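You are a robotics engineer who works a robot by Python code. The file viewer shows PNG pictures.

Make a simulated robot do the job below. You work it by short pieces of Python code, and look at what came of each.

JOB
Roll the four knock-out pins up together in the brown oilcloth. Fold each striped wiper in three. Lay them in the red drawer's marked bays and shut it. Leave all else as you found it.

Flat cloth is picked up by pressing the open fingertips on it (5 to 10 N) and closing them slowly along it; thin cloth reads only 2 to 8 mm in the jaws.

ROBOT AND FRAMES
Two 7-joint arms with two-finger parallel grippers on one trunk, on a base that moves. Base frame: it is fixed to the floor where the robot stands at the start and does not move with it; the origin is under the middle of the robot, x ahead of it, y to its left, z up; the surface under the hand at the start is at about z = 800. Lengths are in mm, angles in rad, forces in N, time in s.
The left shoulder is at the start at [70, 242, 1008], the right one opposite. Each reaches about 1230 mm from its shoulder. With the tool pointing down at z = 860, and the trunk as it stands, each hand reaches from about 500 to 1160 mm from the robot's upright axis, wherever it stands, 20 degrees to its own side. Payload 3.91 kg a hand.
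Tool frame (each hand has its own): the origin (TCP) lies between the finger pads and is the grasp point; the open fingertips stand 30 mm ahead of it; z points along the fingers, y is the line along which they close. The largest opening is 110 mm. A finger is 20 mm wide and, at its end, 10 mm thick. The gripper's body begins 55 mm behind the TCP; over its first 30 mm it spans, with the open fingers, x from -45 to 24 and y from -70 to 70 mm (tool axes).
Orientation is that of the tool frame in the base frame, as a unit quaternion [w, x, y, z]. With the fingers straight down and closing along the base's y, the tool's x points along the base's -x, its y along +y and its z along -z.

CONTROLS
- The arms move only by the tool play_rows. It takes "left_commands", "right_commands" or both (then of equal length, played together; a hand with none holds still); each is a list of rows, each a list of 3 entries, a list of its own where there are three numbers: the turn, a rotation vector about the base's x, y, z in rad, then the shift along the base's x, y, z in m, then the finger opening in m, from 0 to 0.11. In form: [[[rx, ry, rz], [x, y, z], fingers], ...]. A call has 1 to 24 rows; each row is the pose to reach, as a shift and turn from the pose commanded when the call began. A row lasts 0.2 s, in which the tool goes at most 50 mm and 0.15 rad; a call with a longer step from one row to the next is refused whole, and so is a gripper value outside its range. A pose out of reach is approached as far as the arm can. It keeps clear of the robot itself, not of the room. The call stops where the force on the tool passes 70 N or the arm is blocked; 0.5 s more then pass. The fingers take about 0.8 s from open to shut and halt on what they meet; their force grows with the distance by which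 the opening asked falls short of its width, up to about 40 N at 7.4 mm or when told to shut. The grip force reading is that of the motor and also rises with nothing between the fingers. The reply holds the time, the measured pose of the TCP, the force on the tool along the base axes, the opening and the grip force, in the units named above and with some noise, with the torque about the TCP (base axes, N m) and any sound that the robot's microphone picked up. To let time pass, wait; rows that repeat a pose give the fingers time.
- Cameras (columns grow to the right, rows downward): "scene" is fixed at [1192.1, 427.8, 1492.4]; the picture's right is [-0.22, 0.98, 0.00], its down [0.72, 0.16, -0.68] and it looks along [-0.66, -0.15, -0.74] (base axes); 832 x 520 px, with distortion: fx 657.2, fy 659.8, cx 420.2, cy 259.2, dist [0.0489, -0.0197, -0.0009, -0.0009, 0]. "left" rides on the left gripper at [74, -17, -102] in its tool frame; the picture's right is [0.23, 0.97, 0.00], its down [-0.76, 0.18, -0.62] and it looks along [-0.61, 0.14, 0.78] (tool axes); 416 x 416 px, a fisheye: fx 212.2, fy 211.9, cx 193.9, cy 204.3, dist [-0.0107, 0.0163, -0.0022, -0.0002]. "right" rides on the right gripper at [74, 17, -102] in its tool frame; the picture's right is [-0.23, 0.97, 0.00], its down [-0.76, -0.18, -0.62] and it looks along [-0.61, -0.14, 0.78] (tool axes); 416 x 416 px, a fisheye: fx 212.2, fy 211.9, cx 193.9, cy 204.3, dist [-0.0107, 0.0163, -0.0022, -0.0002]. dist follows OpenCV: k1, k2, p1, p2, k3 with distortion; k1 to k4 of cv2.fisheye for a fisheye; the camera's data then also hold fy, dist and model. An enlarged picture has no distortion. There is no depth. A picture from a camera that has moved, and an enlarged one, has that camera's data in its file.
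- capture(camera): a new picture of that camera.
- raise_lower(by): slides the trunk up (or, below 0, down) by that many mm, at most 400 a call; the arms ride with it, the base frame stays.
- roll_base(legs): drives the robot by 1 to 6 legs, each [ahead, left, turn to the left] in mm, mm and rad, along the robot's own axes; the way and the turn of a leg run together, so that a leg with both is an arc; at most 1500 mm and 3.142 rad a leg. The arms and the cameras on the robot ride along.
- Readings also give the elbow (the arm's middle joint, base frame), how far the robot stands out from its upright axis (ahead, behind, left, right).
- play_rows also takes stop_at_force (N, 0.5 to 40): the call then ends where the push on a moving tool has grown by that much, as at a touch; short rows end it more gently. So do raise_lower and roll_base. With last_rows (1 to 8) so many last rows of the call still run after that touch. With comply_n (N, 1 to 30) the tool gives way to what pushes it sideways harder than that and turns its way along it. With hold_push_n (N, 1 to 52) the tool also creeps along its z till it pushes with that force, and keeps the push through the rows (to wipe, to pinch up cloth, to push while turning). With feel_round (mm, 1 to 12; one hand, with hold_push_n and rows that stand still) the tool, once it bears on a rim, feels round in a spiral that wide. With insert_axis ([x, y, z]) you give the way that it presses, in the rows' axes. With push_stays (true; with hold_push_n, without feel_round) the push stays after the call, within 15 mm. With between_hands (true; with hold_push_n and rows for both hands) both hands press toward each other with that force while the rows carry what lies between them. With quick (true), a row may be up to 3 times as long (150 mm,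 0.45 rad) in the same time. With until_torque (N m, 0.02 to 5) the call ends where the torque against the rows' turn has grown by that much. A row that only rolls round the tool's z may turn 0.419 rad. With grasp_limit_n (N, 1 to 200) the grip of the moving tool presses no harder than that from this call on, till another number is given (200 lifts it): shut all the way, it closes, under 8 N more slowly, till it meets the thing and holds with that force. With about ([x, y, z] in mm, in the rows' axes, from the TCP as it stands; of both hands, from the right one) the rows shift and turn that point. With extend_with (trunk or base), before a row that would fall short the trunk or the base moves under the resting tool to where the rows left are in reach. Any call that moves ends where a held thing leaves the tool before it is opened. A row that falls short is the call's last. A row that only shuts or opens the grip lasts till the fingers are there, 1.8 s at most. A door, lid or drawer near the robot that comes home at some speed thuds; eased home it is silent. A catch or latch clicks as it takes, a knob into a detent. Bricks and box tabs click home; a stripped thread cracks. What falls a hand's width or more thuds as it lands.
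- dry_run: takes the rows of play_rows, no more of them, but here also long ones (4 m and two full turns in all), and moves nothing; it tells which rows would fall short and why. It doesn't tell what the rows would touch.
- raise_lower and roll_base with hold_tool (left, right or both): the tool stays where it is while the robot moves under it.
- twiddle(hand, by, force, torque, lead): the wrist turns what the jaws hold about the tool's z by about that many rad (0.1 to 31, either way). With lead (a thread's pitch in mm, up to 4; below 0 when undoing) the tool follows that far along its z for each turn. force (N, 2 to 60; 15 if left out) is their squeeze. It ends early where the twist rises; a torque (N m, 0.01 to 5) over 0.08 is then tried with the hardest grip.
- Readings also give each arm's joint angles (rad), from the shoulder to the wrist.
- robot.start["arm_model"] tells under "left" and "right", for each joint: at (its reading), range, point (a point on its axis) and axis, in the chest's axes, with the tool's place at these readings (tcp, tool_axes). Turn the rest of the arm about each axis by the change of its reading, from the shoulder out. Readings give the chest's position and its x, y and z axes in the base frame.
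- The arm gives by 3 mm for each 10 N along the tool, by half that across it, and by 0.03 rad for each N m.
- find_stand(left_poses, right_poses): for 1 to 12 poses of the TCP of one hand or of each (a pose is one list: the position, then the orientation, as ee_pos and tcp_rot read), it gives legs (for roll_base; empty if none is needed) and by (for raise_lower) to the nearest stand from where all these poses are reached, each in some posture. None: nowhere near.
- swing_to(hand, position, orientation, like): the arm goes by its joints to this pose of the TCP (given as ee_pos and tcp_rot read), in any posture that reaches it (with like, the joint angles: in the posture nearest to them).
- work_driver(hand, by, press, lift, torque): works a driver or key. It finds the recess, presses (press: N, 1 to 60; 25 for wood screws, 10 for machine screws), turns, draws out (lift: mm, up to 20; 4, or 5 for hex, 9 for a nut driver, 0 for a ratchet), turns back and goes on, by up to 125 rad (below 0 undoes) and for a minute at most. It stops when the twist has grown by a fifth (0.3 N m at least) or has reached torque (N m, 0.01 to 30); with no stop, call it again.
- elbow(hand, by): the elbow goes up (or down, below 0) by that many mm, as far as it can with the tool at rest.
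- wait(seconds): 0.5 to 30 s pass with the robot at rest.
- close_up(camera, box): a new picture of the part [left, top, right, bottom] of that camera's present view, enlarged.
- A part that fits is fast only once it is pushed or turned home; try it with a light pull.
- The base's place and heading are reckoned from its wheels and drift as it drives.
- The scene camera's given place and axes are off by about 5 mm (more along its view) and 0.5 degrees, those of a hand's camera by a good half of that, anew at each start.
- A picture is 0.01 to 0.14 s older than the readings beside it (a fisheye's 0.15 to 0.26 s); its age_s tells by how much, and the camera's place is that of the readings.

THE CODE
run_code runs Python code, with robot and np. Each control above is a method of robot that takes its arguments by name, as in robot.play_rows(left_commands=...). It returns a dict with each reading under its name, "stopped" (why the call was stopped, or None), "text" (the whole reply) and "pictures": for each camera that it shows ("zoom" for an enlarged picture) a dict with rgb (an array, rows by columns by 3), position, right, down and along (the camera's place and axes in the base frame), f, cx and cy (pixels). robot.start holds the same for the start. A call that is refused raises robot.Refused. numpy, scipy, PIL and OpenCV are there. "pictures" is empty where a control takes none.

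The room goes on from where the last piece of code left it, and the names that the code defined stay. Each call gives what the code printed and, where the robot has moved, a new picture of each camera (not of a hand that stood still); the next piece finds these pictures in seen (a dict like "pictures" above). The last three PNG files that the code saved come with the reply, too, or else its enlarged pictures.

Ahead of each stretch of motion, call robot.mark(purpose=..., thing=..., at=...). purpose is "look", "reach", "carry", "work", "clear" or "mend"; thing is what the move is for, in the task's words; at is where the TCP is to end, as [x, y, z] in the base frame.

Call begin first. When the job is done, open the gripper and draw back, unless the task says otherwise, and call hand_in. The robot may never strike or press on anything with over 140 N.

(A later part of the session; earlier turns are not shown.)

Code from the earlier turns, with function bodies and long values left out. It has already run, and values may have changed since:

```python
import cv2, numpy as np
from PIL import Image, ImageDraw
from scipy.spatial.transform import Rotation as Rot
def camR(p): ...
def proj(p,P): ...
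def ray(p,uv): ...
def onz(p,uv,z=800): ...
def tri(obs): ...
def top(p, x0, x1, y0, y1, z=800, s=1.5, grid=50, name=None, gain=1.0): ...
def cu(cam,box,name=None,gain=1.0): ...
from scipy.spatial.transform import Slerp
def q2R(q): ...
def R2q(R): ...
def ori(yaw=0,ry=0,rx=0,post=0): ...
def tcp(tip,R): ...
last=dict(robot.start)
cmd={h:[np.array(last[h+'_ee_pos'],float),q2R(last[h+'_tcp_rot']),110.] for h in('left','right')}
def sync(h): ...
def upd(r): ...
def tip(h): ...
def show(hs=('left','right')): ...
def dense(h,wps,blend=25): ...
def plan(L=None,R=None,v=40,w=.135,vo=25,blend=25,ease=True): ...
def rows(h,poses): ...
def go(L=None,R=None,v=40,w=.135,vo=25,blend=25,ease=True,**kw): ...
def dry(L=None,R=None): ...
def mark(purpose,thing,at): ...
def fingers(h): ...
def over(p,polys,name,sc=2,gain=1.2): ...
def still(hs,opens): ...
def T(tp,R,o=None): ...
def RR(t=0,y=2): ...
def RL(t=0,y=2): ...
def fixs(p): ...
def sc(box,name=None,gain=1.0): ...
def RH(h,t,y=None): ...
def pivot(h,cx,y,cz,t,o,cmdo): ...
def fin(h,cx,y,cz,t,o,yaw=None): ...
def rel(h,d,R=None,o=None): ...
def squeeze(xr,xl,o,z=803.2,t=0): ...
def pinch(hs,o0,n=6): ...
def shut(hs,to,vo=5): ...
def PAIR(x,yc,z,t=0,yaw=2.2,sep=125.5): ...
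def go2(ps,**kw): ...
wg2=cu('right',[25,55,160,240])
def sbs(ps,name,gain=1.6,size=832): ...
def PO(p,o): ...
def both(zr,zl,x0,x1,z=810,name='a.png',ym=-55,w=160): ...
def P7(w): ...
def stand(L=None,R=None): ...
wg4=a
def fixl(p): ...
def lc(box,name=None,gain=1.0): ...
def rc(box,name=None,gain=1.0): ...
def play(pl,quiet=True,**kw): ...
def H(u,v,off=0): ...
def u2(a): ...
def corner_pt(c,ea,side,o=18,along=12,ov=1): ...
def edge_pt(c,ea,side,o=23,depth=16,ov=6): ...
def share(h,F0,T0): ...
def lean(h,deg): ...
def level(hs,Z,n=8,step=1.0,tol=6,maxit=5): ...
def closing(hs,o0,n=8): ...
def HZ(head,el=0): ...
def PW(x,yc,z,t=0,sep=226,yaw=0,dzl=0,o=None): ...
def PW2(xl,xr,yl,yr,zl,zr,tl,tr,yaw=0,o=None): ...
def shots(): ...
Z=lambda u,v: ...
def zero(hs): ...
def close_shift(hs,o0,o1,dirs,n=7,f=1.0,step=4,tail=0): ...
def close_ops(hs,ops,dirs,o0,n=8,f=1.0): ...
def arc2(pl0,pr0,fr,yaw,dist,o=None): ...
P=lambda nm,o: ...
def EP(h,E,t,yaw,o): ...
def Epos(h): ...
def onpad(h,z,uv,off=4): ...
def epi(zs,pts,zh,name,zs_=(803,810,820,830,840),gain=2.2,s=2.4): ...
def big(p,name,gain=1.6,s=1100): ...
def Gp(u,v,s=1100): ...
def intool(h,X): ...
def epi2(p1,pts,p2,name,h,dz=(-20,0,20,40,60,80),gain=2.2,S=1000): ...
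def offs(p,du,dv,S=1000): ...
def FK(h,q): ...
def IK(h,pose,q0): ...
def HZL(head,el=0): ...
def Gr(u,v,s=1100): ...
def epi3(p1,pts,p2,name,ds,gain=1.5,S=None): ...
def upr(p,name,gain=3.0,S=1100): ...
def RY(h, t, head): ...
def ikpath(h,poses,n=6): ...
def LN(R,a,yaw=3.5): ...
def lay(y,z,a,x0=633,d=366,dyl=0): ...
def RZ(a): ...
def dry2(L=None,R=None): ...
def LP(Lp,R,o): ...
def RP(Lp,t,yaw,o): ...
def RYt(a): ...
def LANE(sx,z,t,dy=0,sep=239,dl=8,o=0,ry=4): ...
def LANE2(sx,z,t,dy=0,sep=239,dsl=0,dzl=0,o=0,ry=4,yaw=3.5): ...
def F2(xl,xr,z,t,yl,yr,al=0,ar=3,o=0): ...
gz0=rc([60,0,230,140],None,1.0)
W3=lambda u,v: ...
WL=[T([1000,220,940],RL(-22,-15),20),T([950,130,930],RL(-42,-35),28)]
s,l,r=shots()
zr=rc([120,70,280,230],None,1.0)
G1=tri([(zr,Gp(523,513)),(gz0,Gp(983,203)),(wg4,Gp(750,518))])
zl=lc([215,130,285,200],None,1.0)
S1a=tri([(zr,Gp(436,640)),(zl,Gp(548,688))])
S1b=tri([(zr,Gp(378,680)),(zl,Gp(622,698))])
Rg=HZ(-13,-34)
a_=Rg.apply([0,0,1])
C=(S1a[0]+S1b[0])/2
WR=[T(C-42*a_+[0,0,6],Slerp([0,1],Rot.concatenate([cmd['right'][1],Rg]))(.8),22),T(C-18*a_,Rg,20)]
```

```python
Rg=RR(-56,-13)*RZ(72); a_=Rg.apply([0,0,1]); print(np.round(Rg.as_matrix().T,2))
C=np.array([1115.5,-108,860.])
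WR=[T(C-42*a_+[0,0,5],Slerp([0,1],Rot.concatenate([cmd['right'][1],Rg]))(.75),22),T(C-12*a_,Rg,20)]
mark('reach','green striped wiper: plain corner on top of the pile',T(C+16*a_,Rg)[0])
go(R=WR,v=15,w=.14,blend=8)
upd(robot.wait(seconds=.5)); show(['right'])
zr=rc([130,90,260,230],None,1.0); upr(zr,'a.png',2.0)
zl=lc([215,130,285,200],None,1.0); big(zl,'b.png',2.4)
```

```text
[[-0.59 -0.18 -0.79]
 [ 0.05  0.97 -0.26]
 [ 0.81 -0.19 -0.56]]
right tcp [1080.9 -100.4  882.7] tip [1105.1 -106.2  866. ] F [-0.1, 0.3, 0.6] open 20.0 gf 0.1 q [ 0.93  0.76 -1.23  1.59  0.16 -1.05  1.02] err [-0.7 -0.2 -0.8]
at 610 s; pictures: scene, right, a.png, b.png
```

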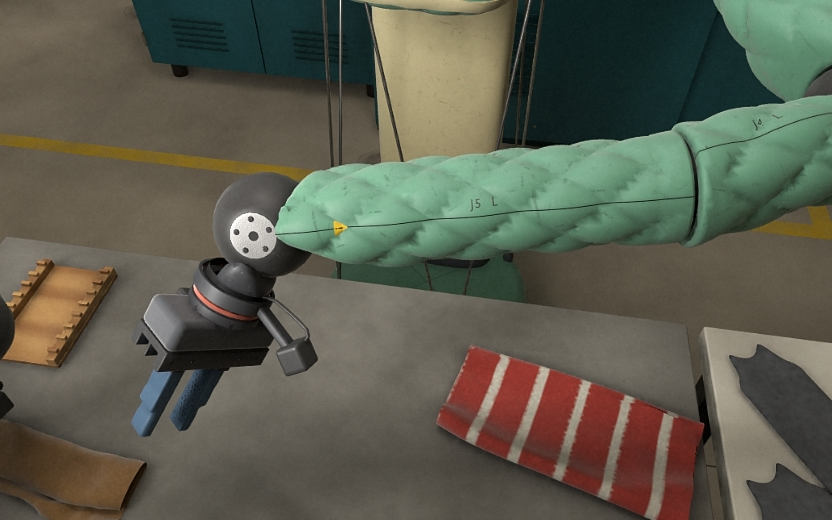

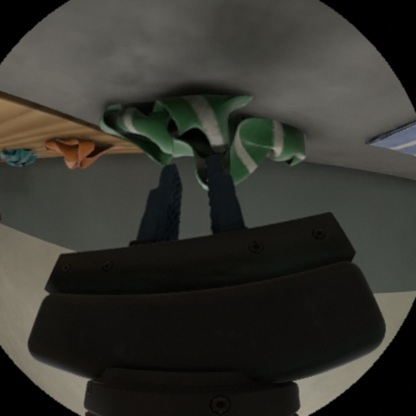

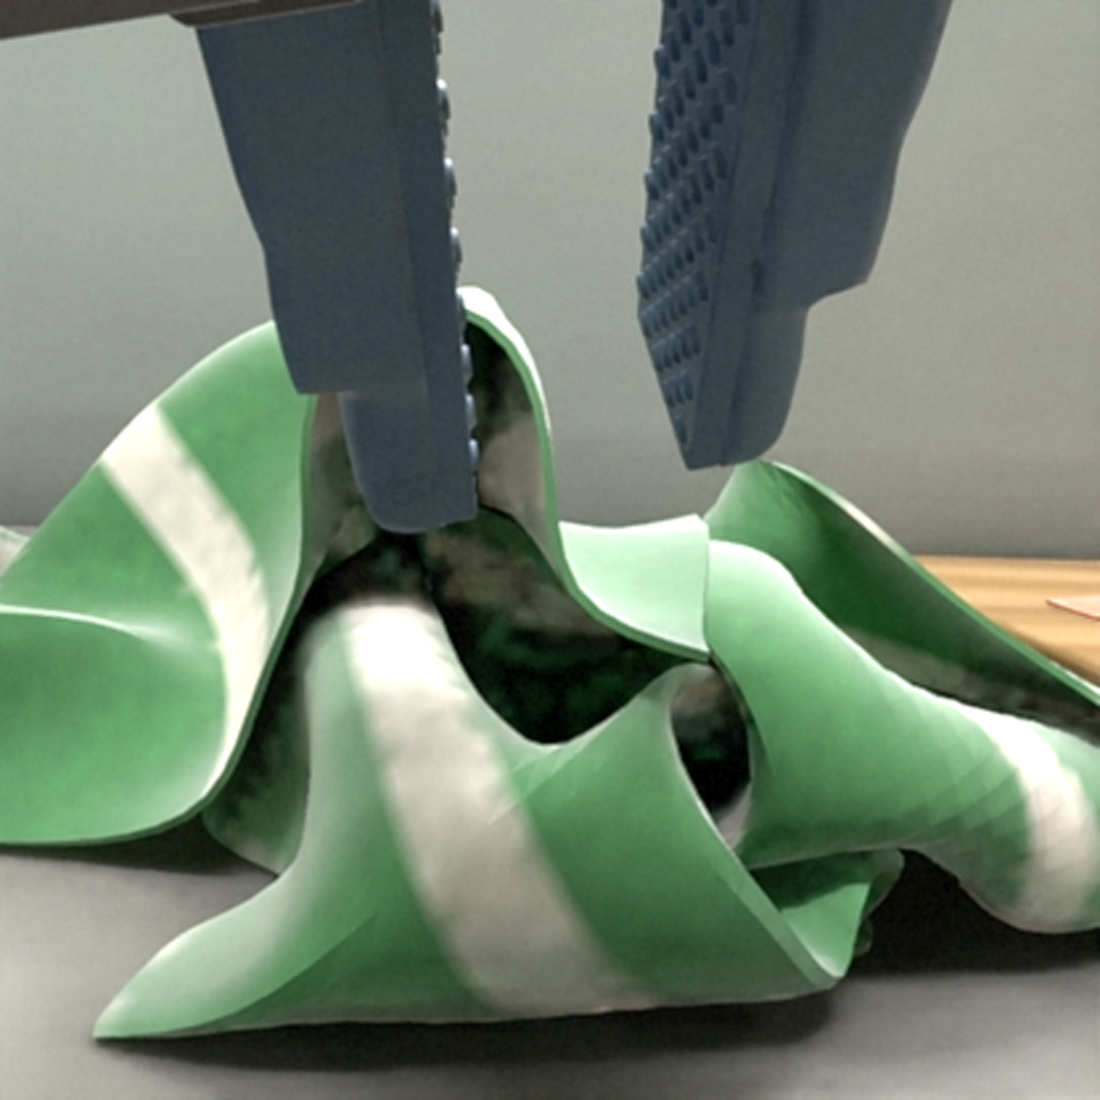

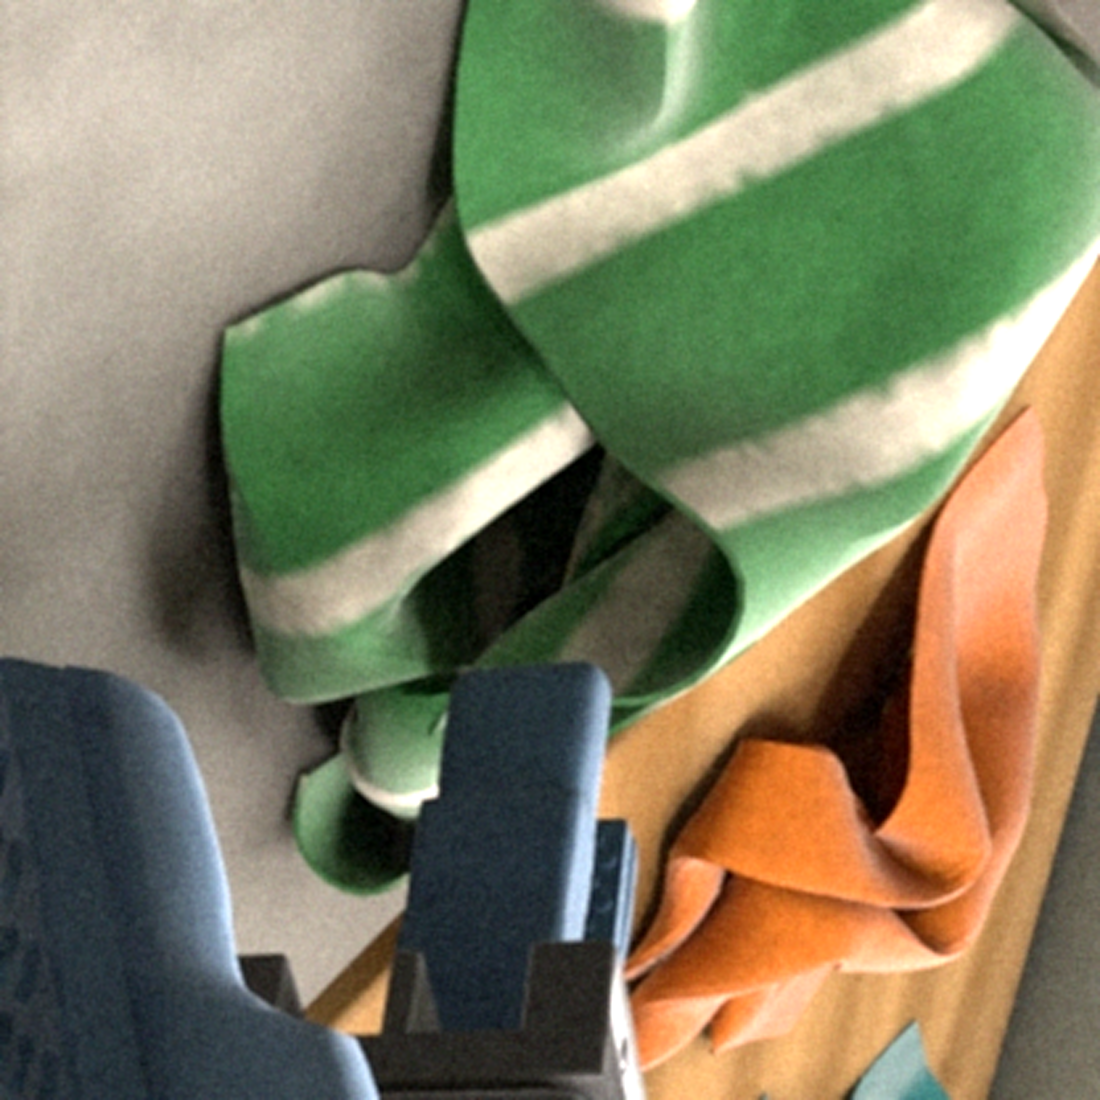

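```python
Cg=C+17*a_+[0,-1,2.5]
go(R=[T(Cg,Rg,19)],v=9)
go(R=[T(Cg,Rg,0)],vo=7,ease=False); go(R=[(None,None,0)],ease=False)
show(['right'])
mark('carry','green striped wiper: lift its short edge',T(Cg+[-15,0,30],Rg)[0])
if last['right_opening']>1: go(R=[T(Cg+[-12,0,30],Rg,0)],v=12)
upd(robot.wait(seconds=.5)); show(['right'])
zr=rc([110,60,290,230],None,1.0); upr(zr,'a.png',2.0)
zl=lc([195,70,325,210],None,1.0); big(zl,'b.png',2.0)
```

```text
right tcp [1104.3 -107.2  869. ] tip [1128.6 -112.9  852.4] F [0.4, 0.0, 0.6] open 1.9 gf 39.6 q [ 0.93  0.73 -1.22  1.51  0.16 -1.    1.01] err [-0.7 -0.6 -0.8]
right tcp [1091.9 -106.6  899.2] tip [1116.2 -112.3  882.6] F [0.4, -0.5, 0.1] open 1.9 gf 39.7 q [ 0.96  0.76 -1.22  1.58  0.18 -1.04  1.  ] err [-1.1 -0.  -0.6]
at 614 s; pictures: scene, right, a.png, b.png
```

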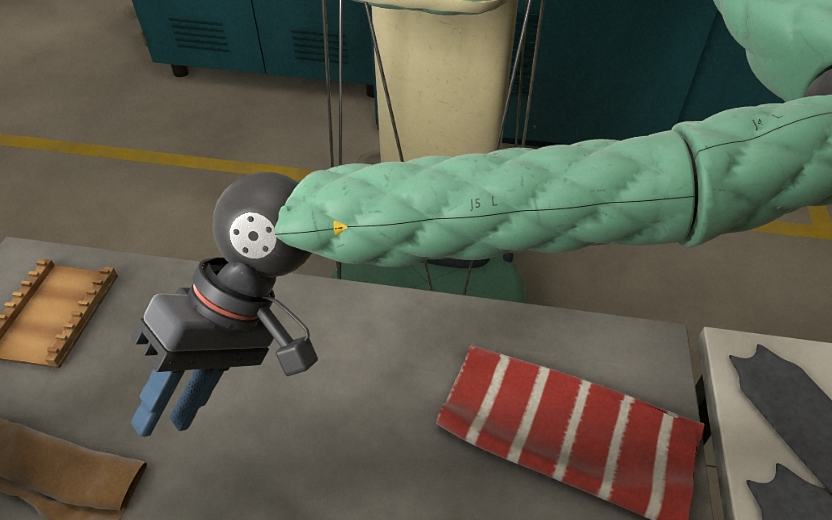

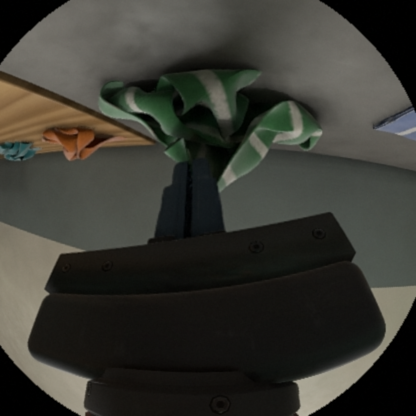

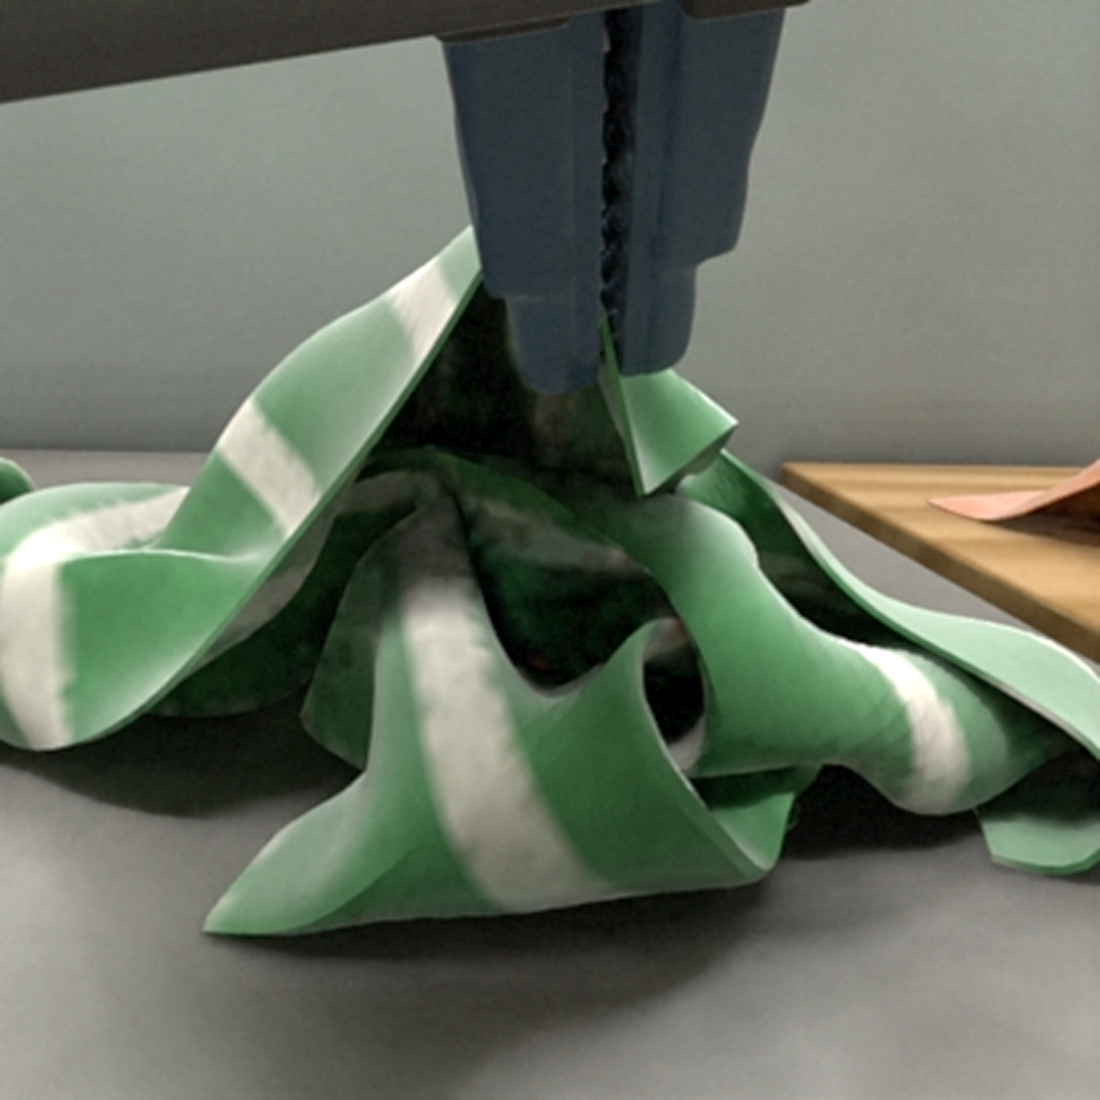

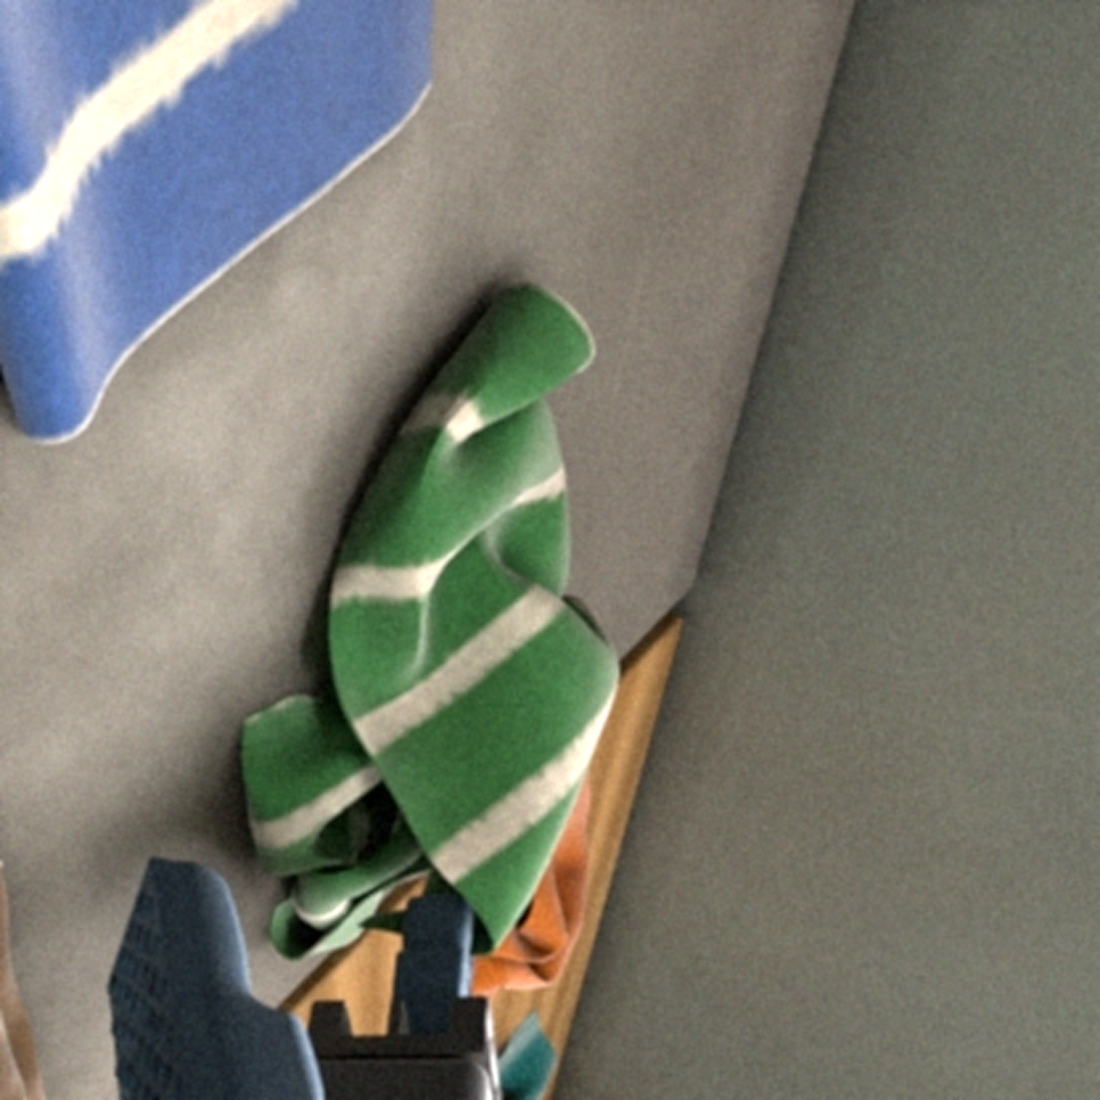

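```python
WR=[T([1105,-115,930],RR(-58,-10)*RZ(25),0),T([1085,-110,1000],RR(-62,-5)*RZ(-20),0),T([1062,-95,1052],RR(-66,0)*RZ(-40),0)]
print(dry2(R=WR))
mark('carry','green striped wiper: lift its short edge',WR[-1][0])
go(R=WR,v=16,w=.12)
upd(robot.wait(seconds=1)); show(['right'])
s,l,r=shots(); sbs([l,r],'b.png',1.8)
zl=lc([195,70,375,250],None,1.0); Image.fromarray(cv2.resize(np.clip(zl['rgb']*2.,0,255).astype(np.uint8),(1100,1100),interpolation=cv2.INTER_CUBIC)).rotate(90).save('a.png')
```

```text
every row is in reach
right tcp [1034.1  -96.  1063.9] tip [1061.6  -95.7 1051.8] F [0.8, -0.2, 0.6] open 1.9 gf 39.6 q [ 1.51  0.97 -1.8   1.89  0.2  -0.89 -0.7 ] err [-0.5 -1.  -0.3]
at 620 s; pictures: scene, right, b.png, a.png
```

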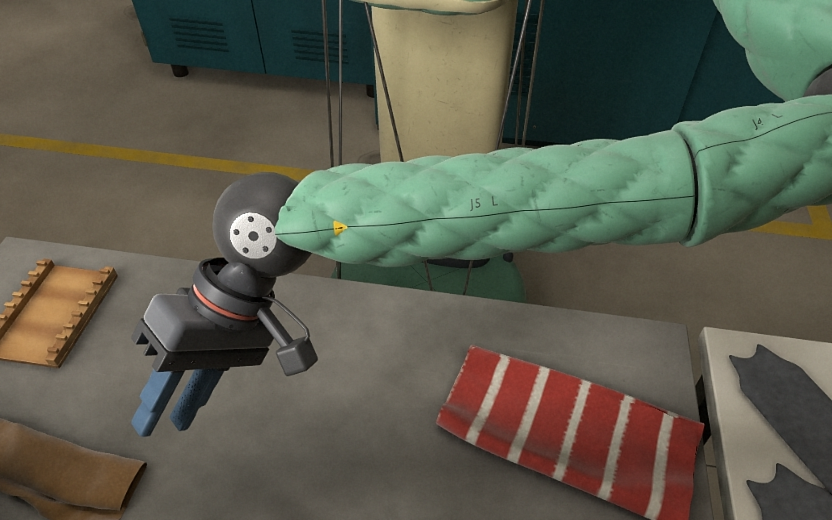

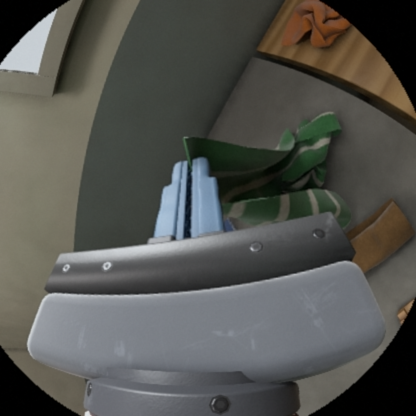

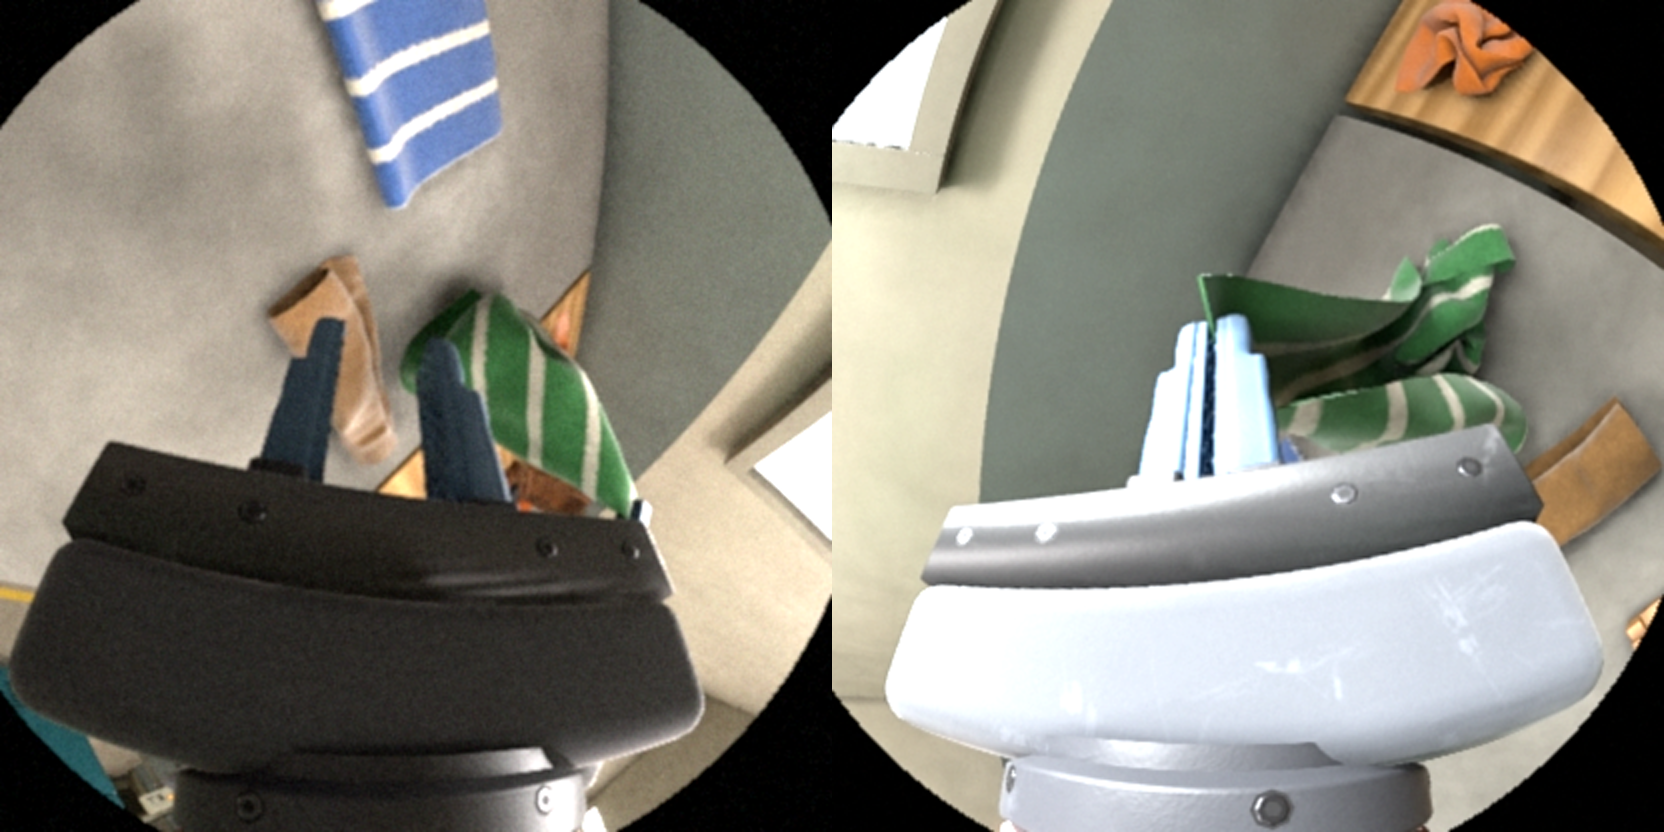

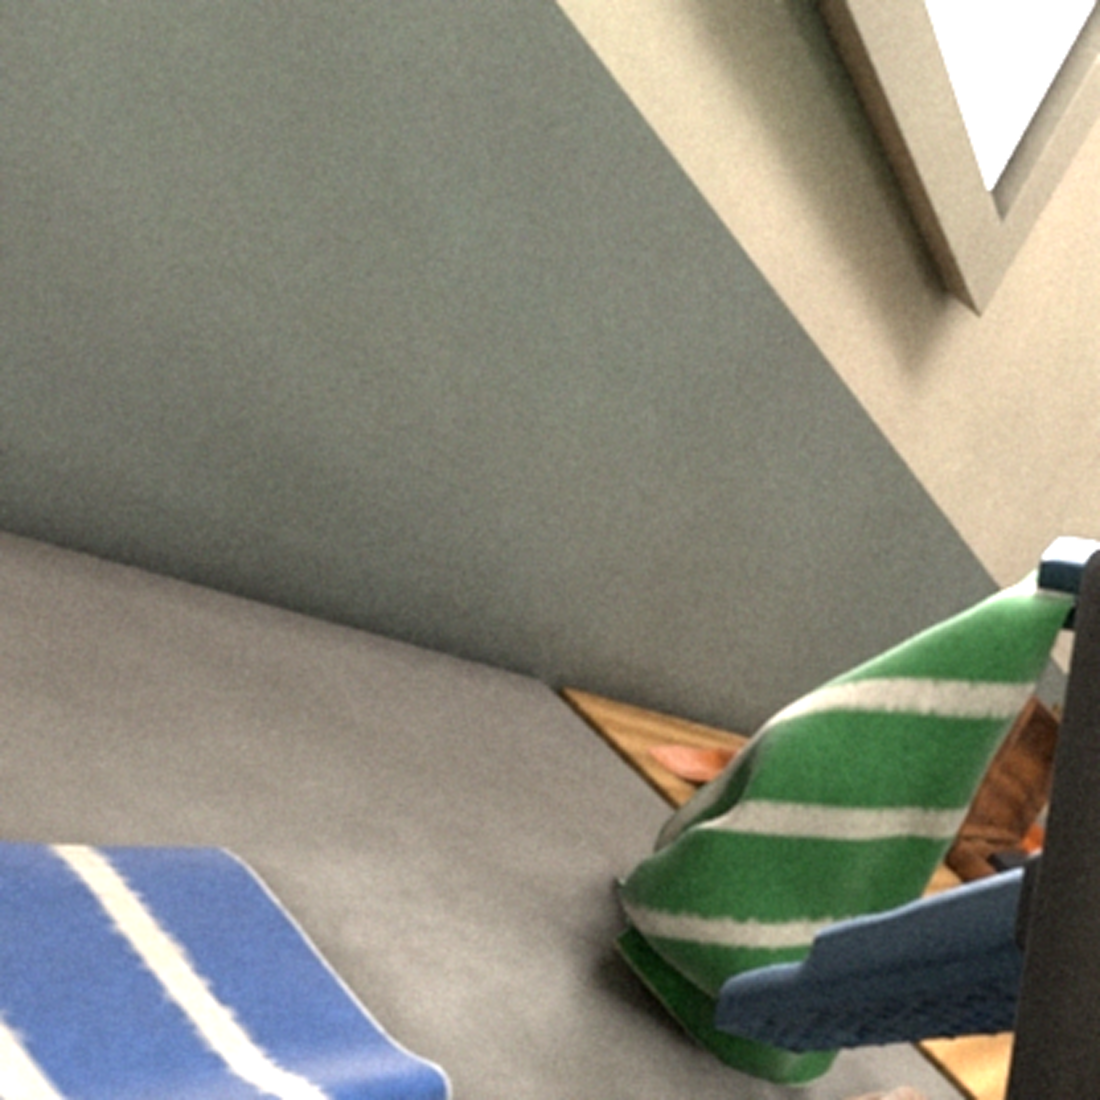

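```python
zl=lc([190,130,300,240],None,1.0); Image.fromarray(cv2.resize(np.clip(zl['rgb']*2.4,0,255).astype(np.uint8),(1100,1100),interpolation=cv2.INTER_CUBIC)).rotate(90).save('a.png')
zr=rc([215,95,375,245],None,1.0); big(zr,'b.png',1.8)
print(np.round(zl['position']),np.round(zr['position']))
```

```text
[ 910.  248. 1017.] [ 955. -164. 1138.]
at 620 s; pictures: a.png, b.png
```

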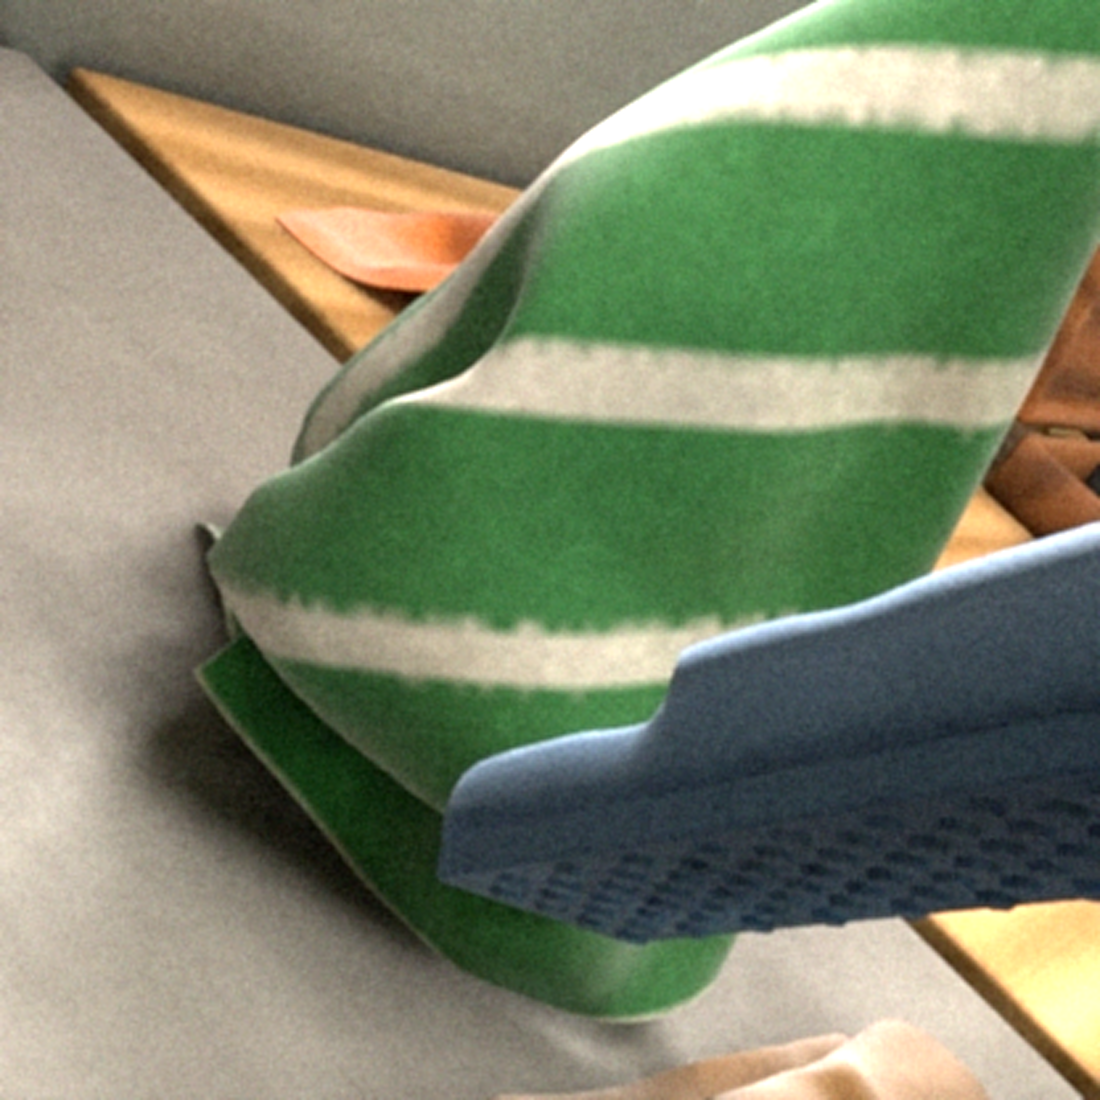

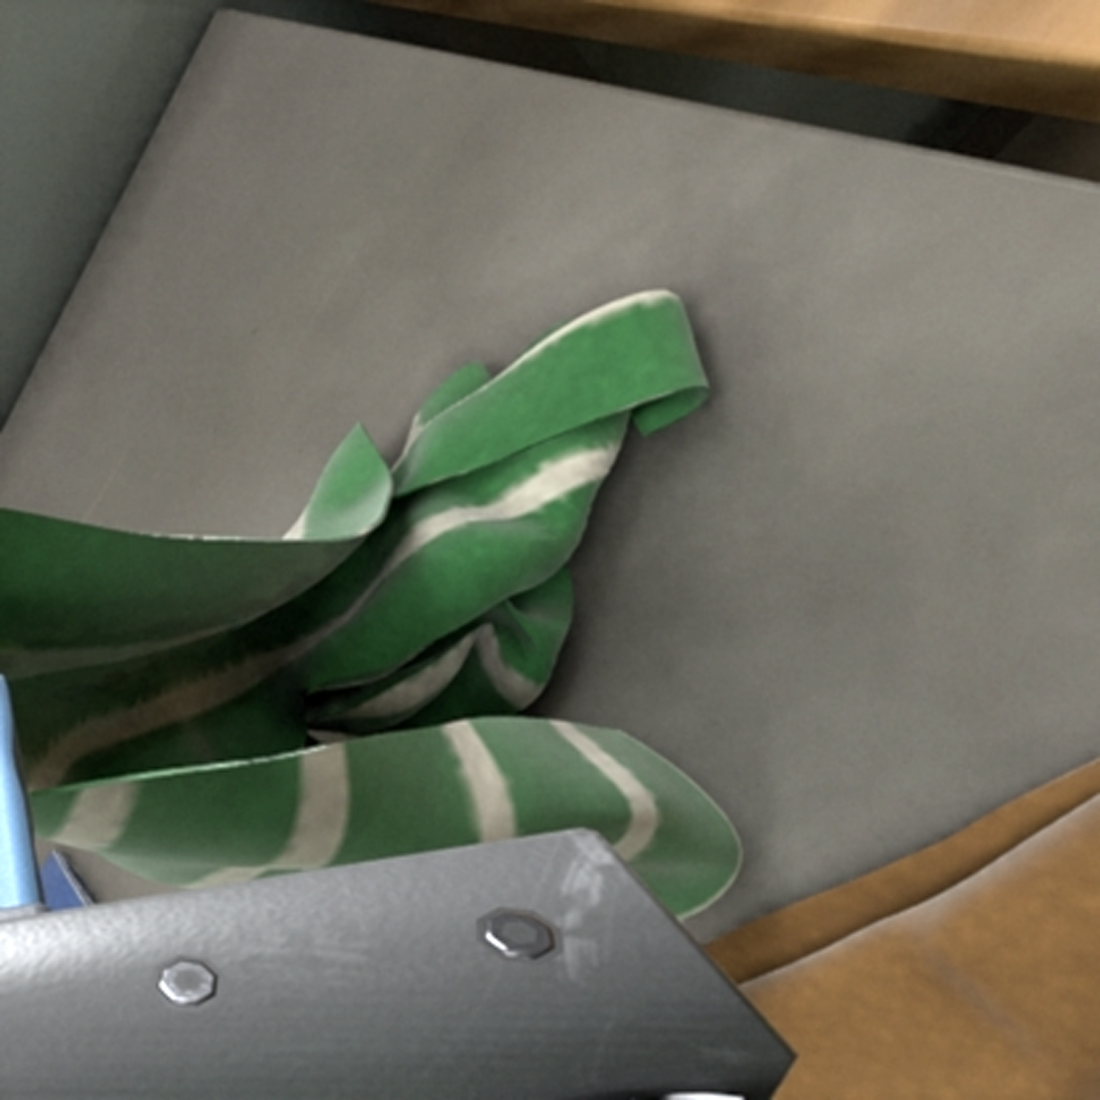

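```python
WR=[T([1075,-30,1080],RR(-60,-35)*RZ(-45),0),T([1115,35,1098],RR(-56,-72)*RZ(-50),0)]
WL=[T([955,90,925],RL(-46,-20)*RZ(-30),28),T([975,45,925],RL(-50,0)*RZ(-65),28)]
ikpath('right',WR); ikpath('left',WL); print(dry2(WL,WR))
for w in WL: print('cam',np.round(w[0]+w[1].apply([74,-17,-102])))
```

```text
[ 1.54  0.64 -1.74  1.72  0.48 -1.6  -0.57] elbow [ 659. -339. 1280.] err 0.0
[ 1.51  0.3  -1.64  1.22  0.7  -2.01 -0.42] elbow [ 731. -167. 1269.] err 0.0
[ 1.08  0.41 -1.41  1.79  0.42 -1.2   0.05] elbow [ 655.  621. 1070.] err 0.0
[ 0.9   0.18 -1.21  1.65  0.09 -1.48  0.77] elbow [630. 505. 980.] err 0.0
every row is in reach
cam [851. 187. 979.]
cam [826.  61. 953.]
at 620 s; pictures: scene
```

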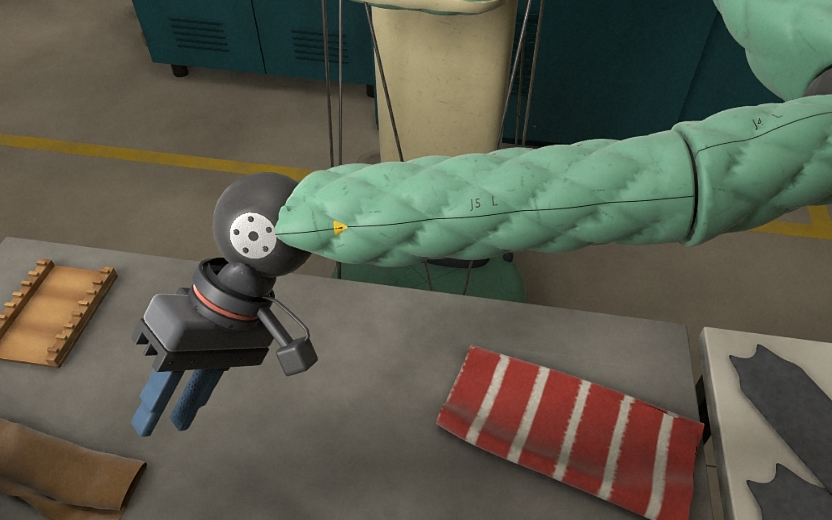

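```python
WR=[T([1072,-30,1080],RR(-58,-32)*RZ(-45),0),T([1105,35,1098],RR(-53,-63)*RZ(-50),0)]
WL=[T([952,115,928],RL(-45,-25)*RZ(-25),28),T([960,95,925],RL(-48,-15)*RZ(-50),28)]
mark('work','green striped wiper: turn its short edge toward the left hand',WR[-1][0])
go(L=WL,R=WR,v=18,w=.11)
upd(robot.wait(seconds=1.2)); show()
s,l,r=shots(); sbs([l,r],'b.png',1.8); upr(l,'a.png',1.8)
```

```text
left tcp [938.9 100.7 945.1] tip [960.4  94.9 925. ] F [0.6, 0.7, 0.4] open 28.5 gf 0.0 q [ 0.98  0.37 -1.3   1.8   0.3  -1.29  0.4 ] err [ 0.4 -0.1  0. ]
right tcp [1093.2   56.3 1115.7] tip [1104.4   35.  1097.8] F [-1.2, 0.5, 0.3] open 1.9 gf 40.4 q [ 1.54  0.39 -1.66  1.4   0.73 -1.92 -0.44] err [-0.9 -0.  -0.4]
at 625 s; pictures: scene, right, left, b.png, a.png
```

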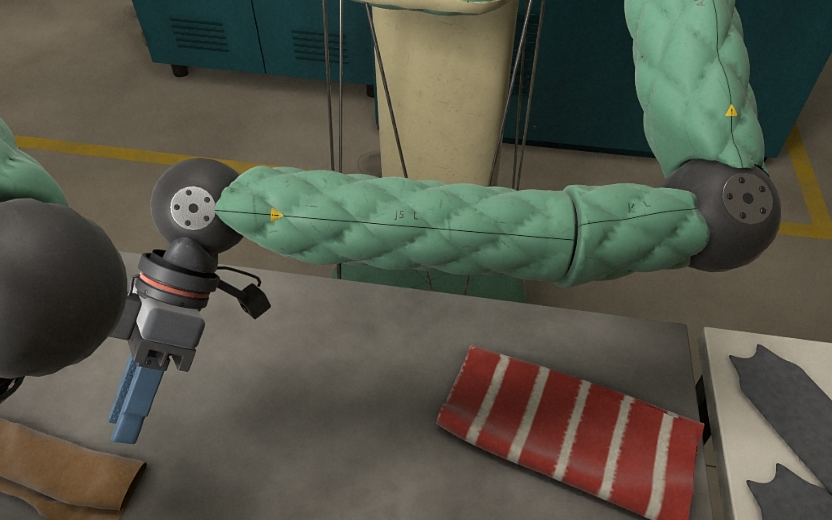

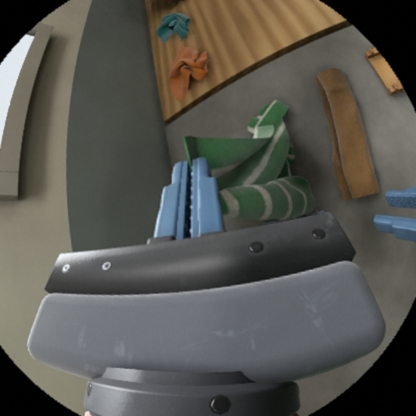

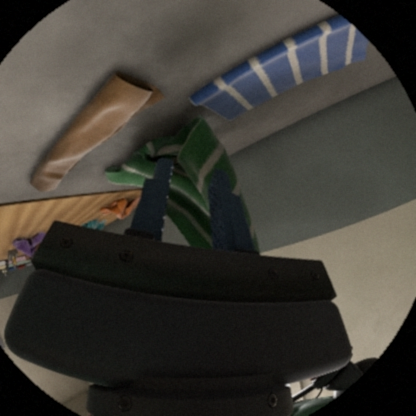

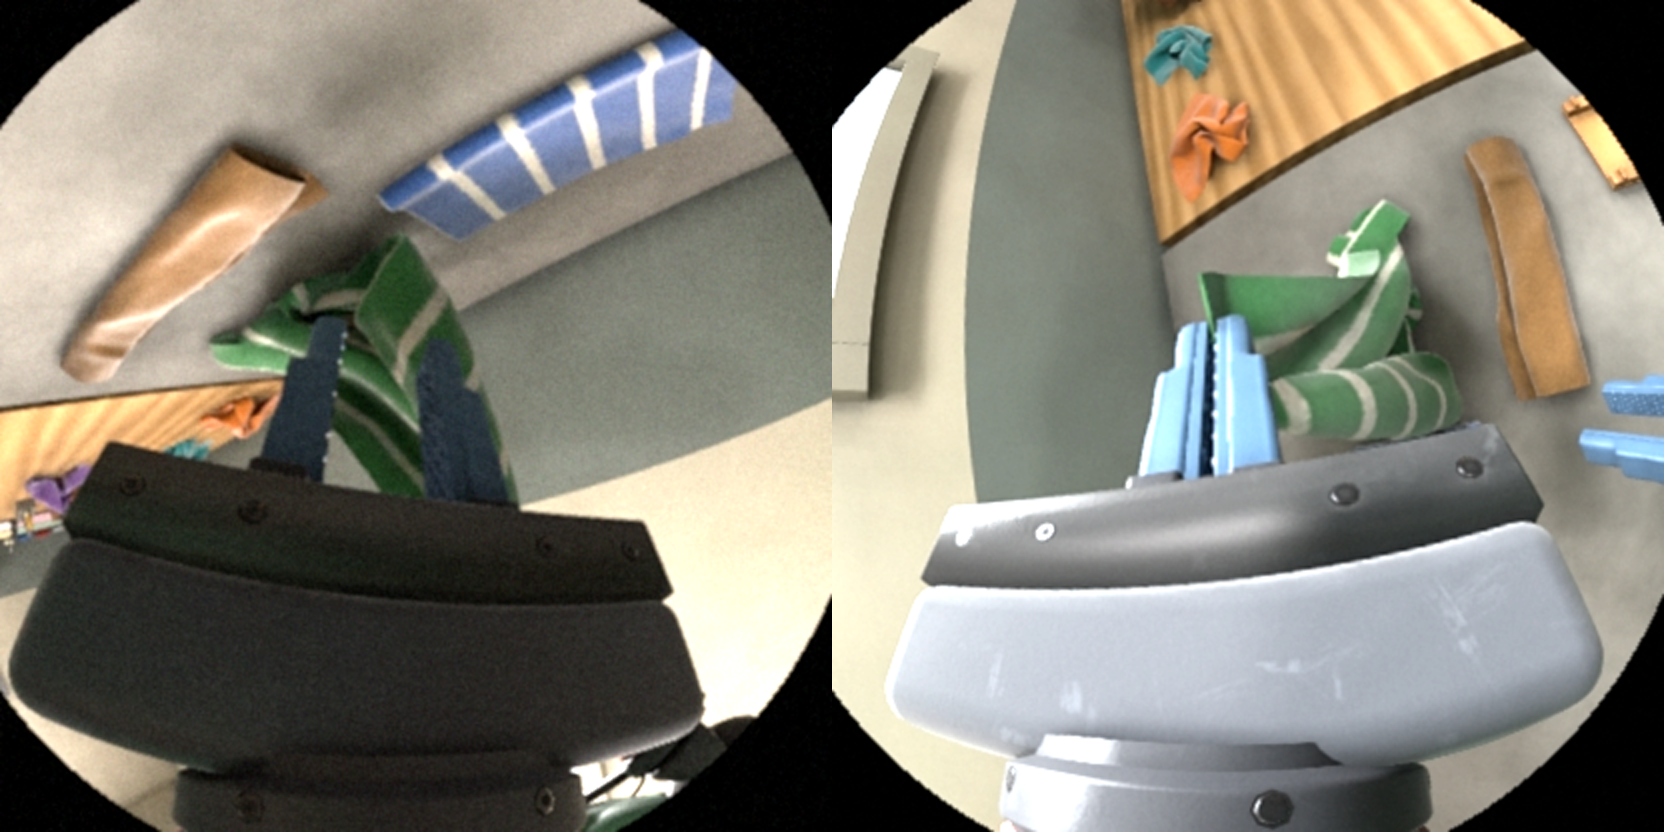

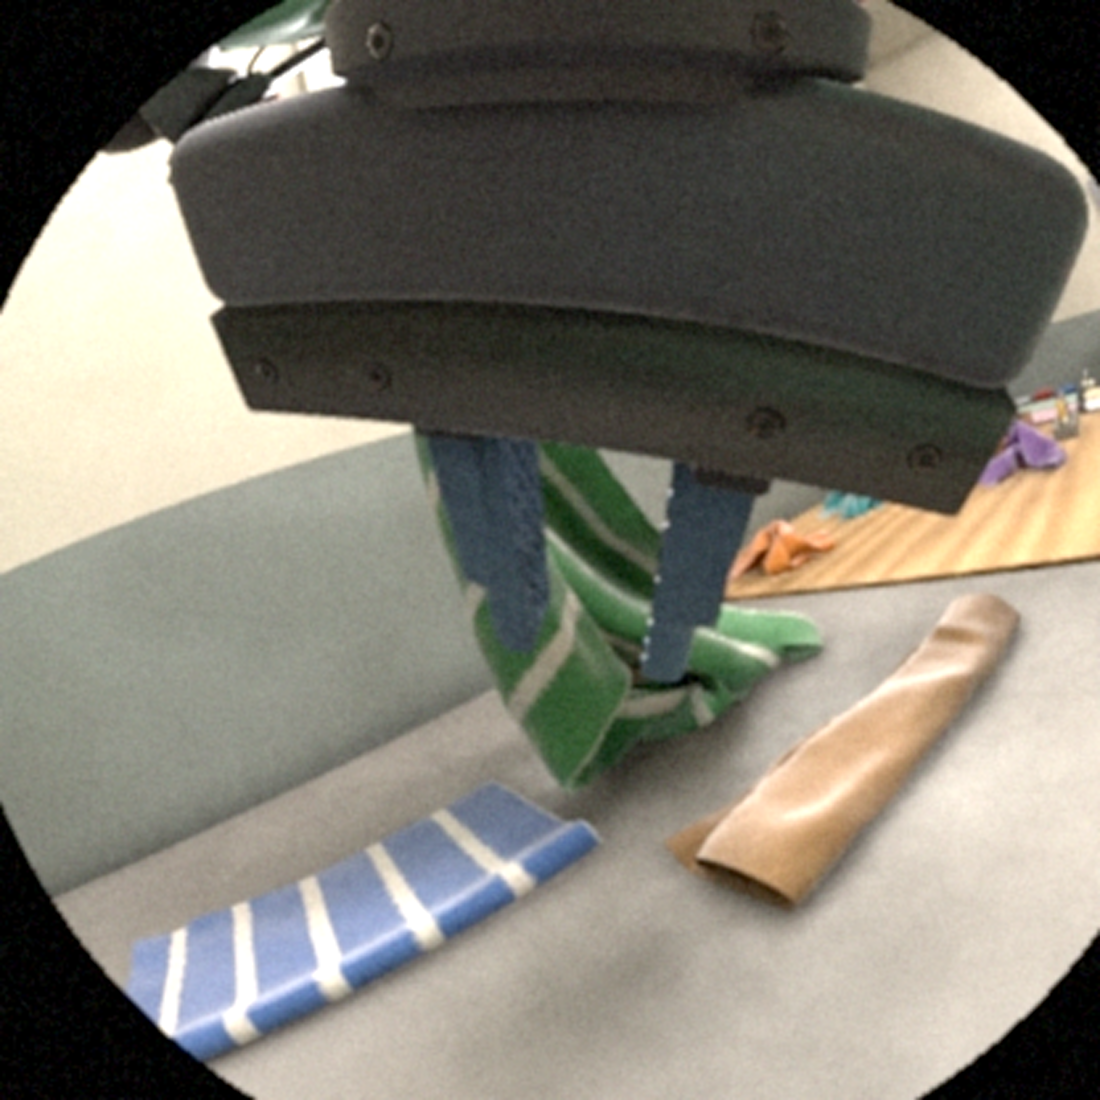

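```python
zl=lc([150,100,250,210],None,1.0); upr(zl,'a.png',2.6)
zr=rc([215,130,335,240],None,1.0); big(zr,'b.png',1.8)
print(np.round(zl['position']),np.round(zr['position']))
```

```text
[831. 167. 963.] [1014.   77. 1214.]
at 625 s; pictures: a.png, b.png
```

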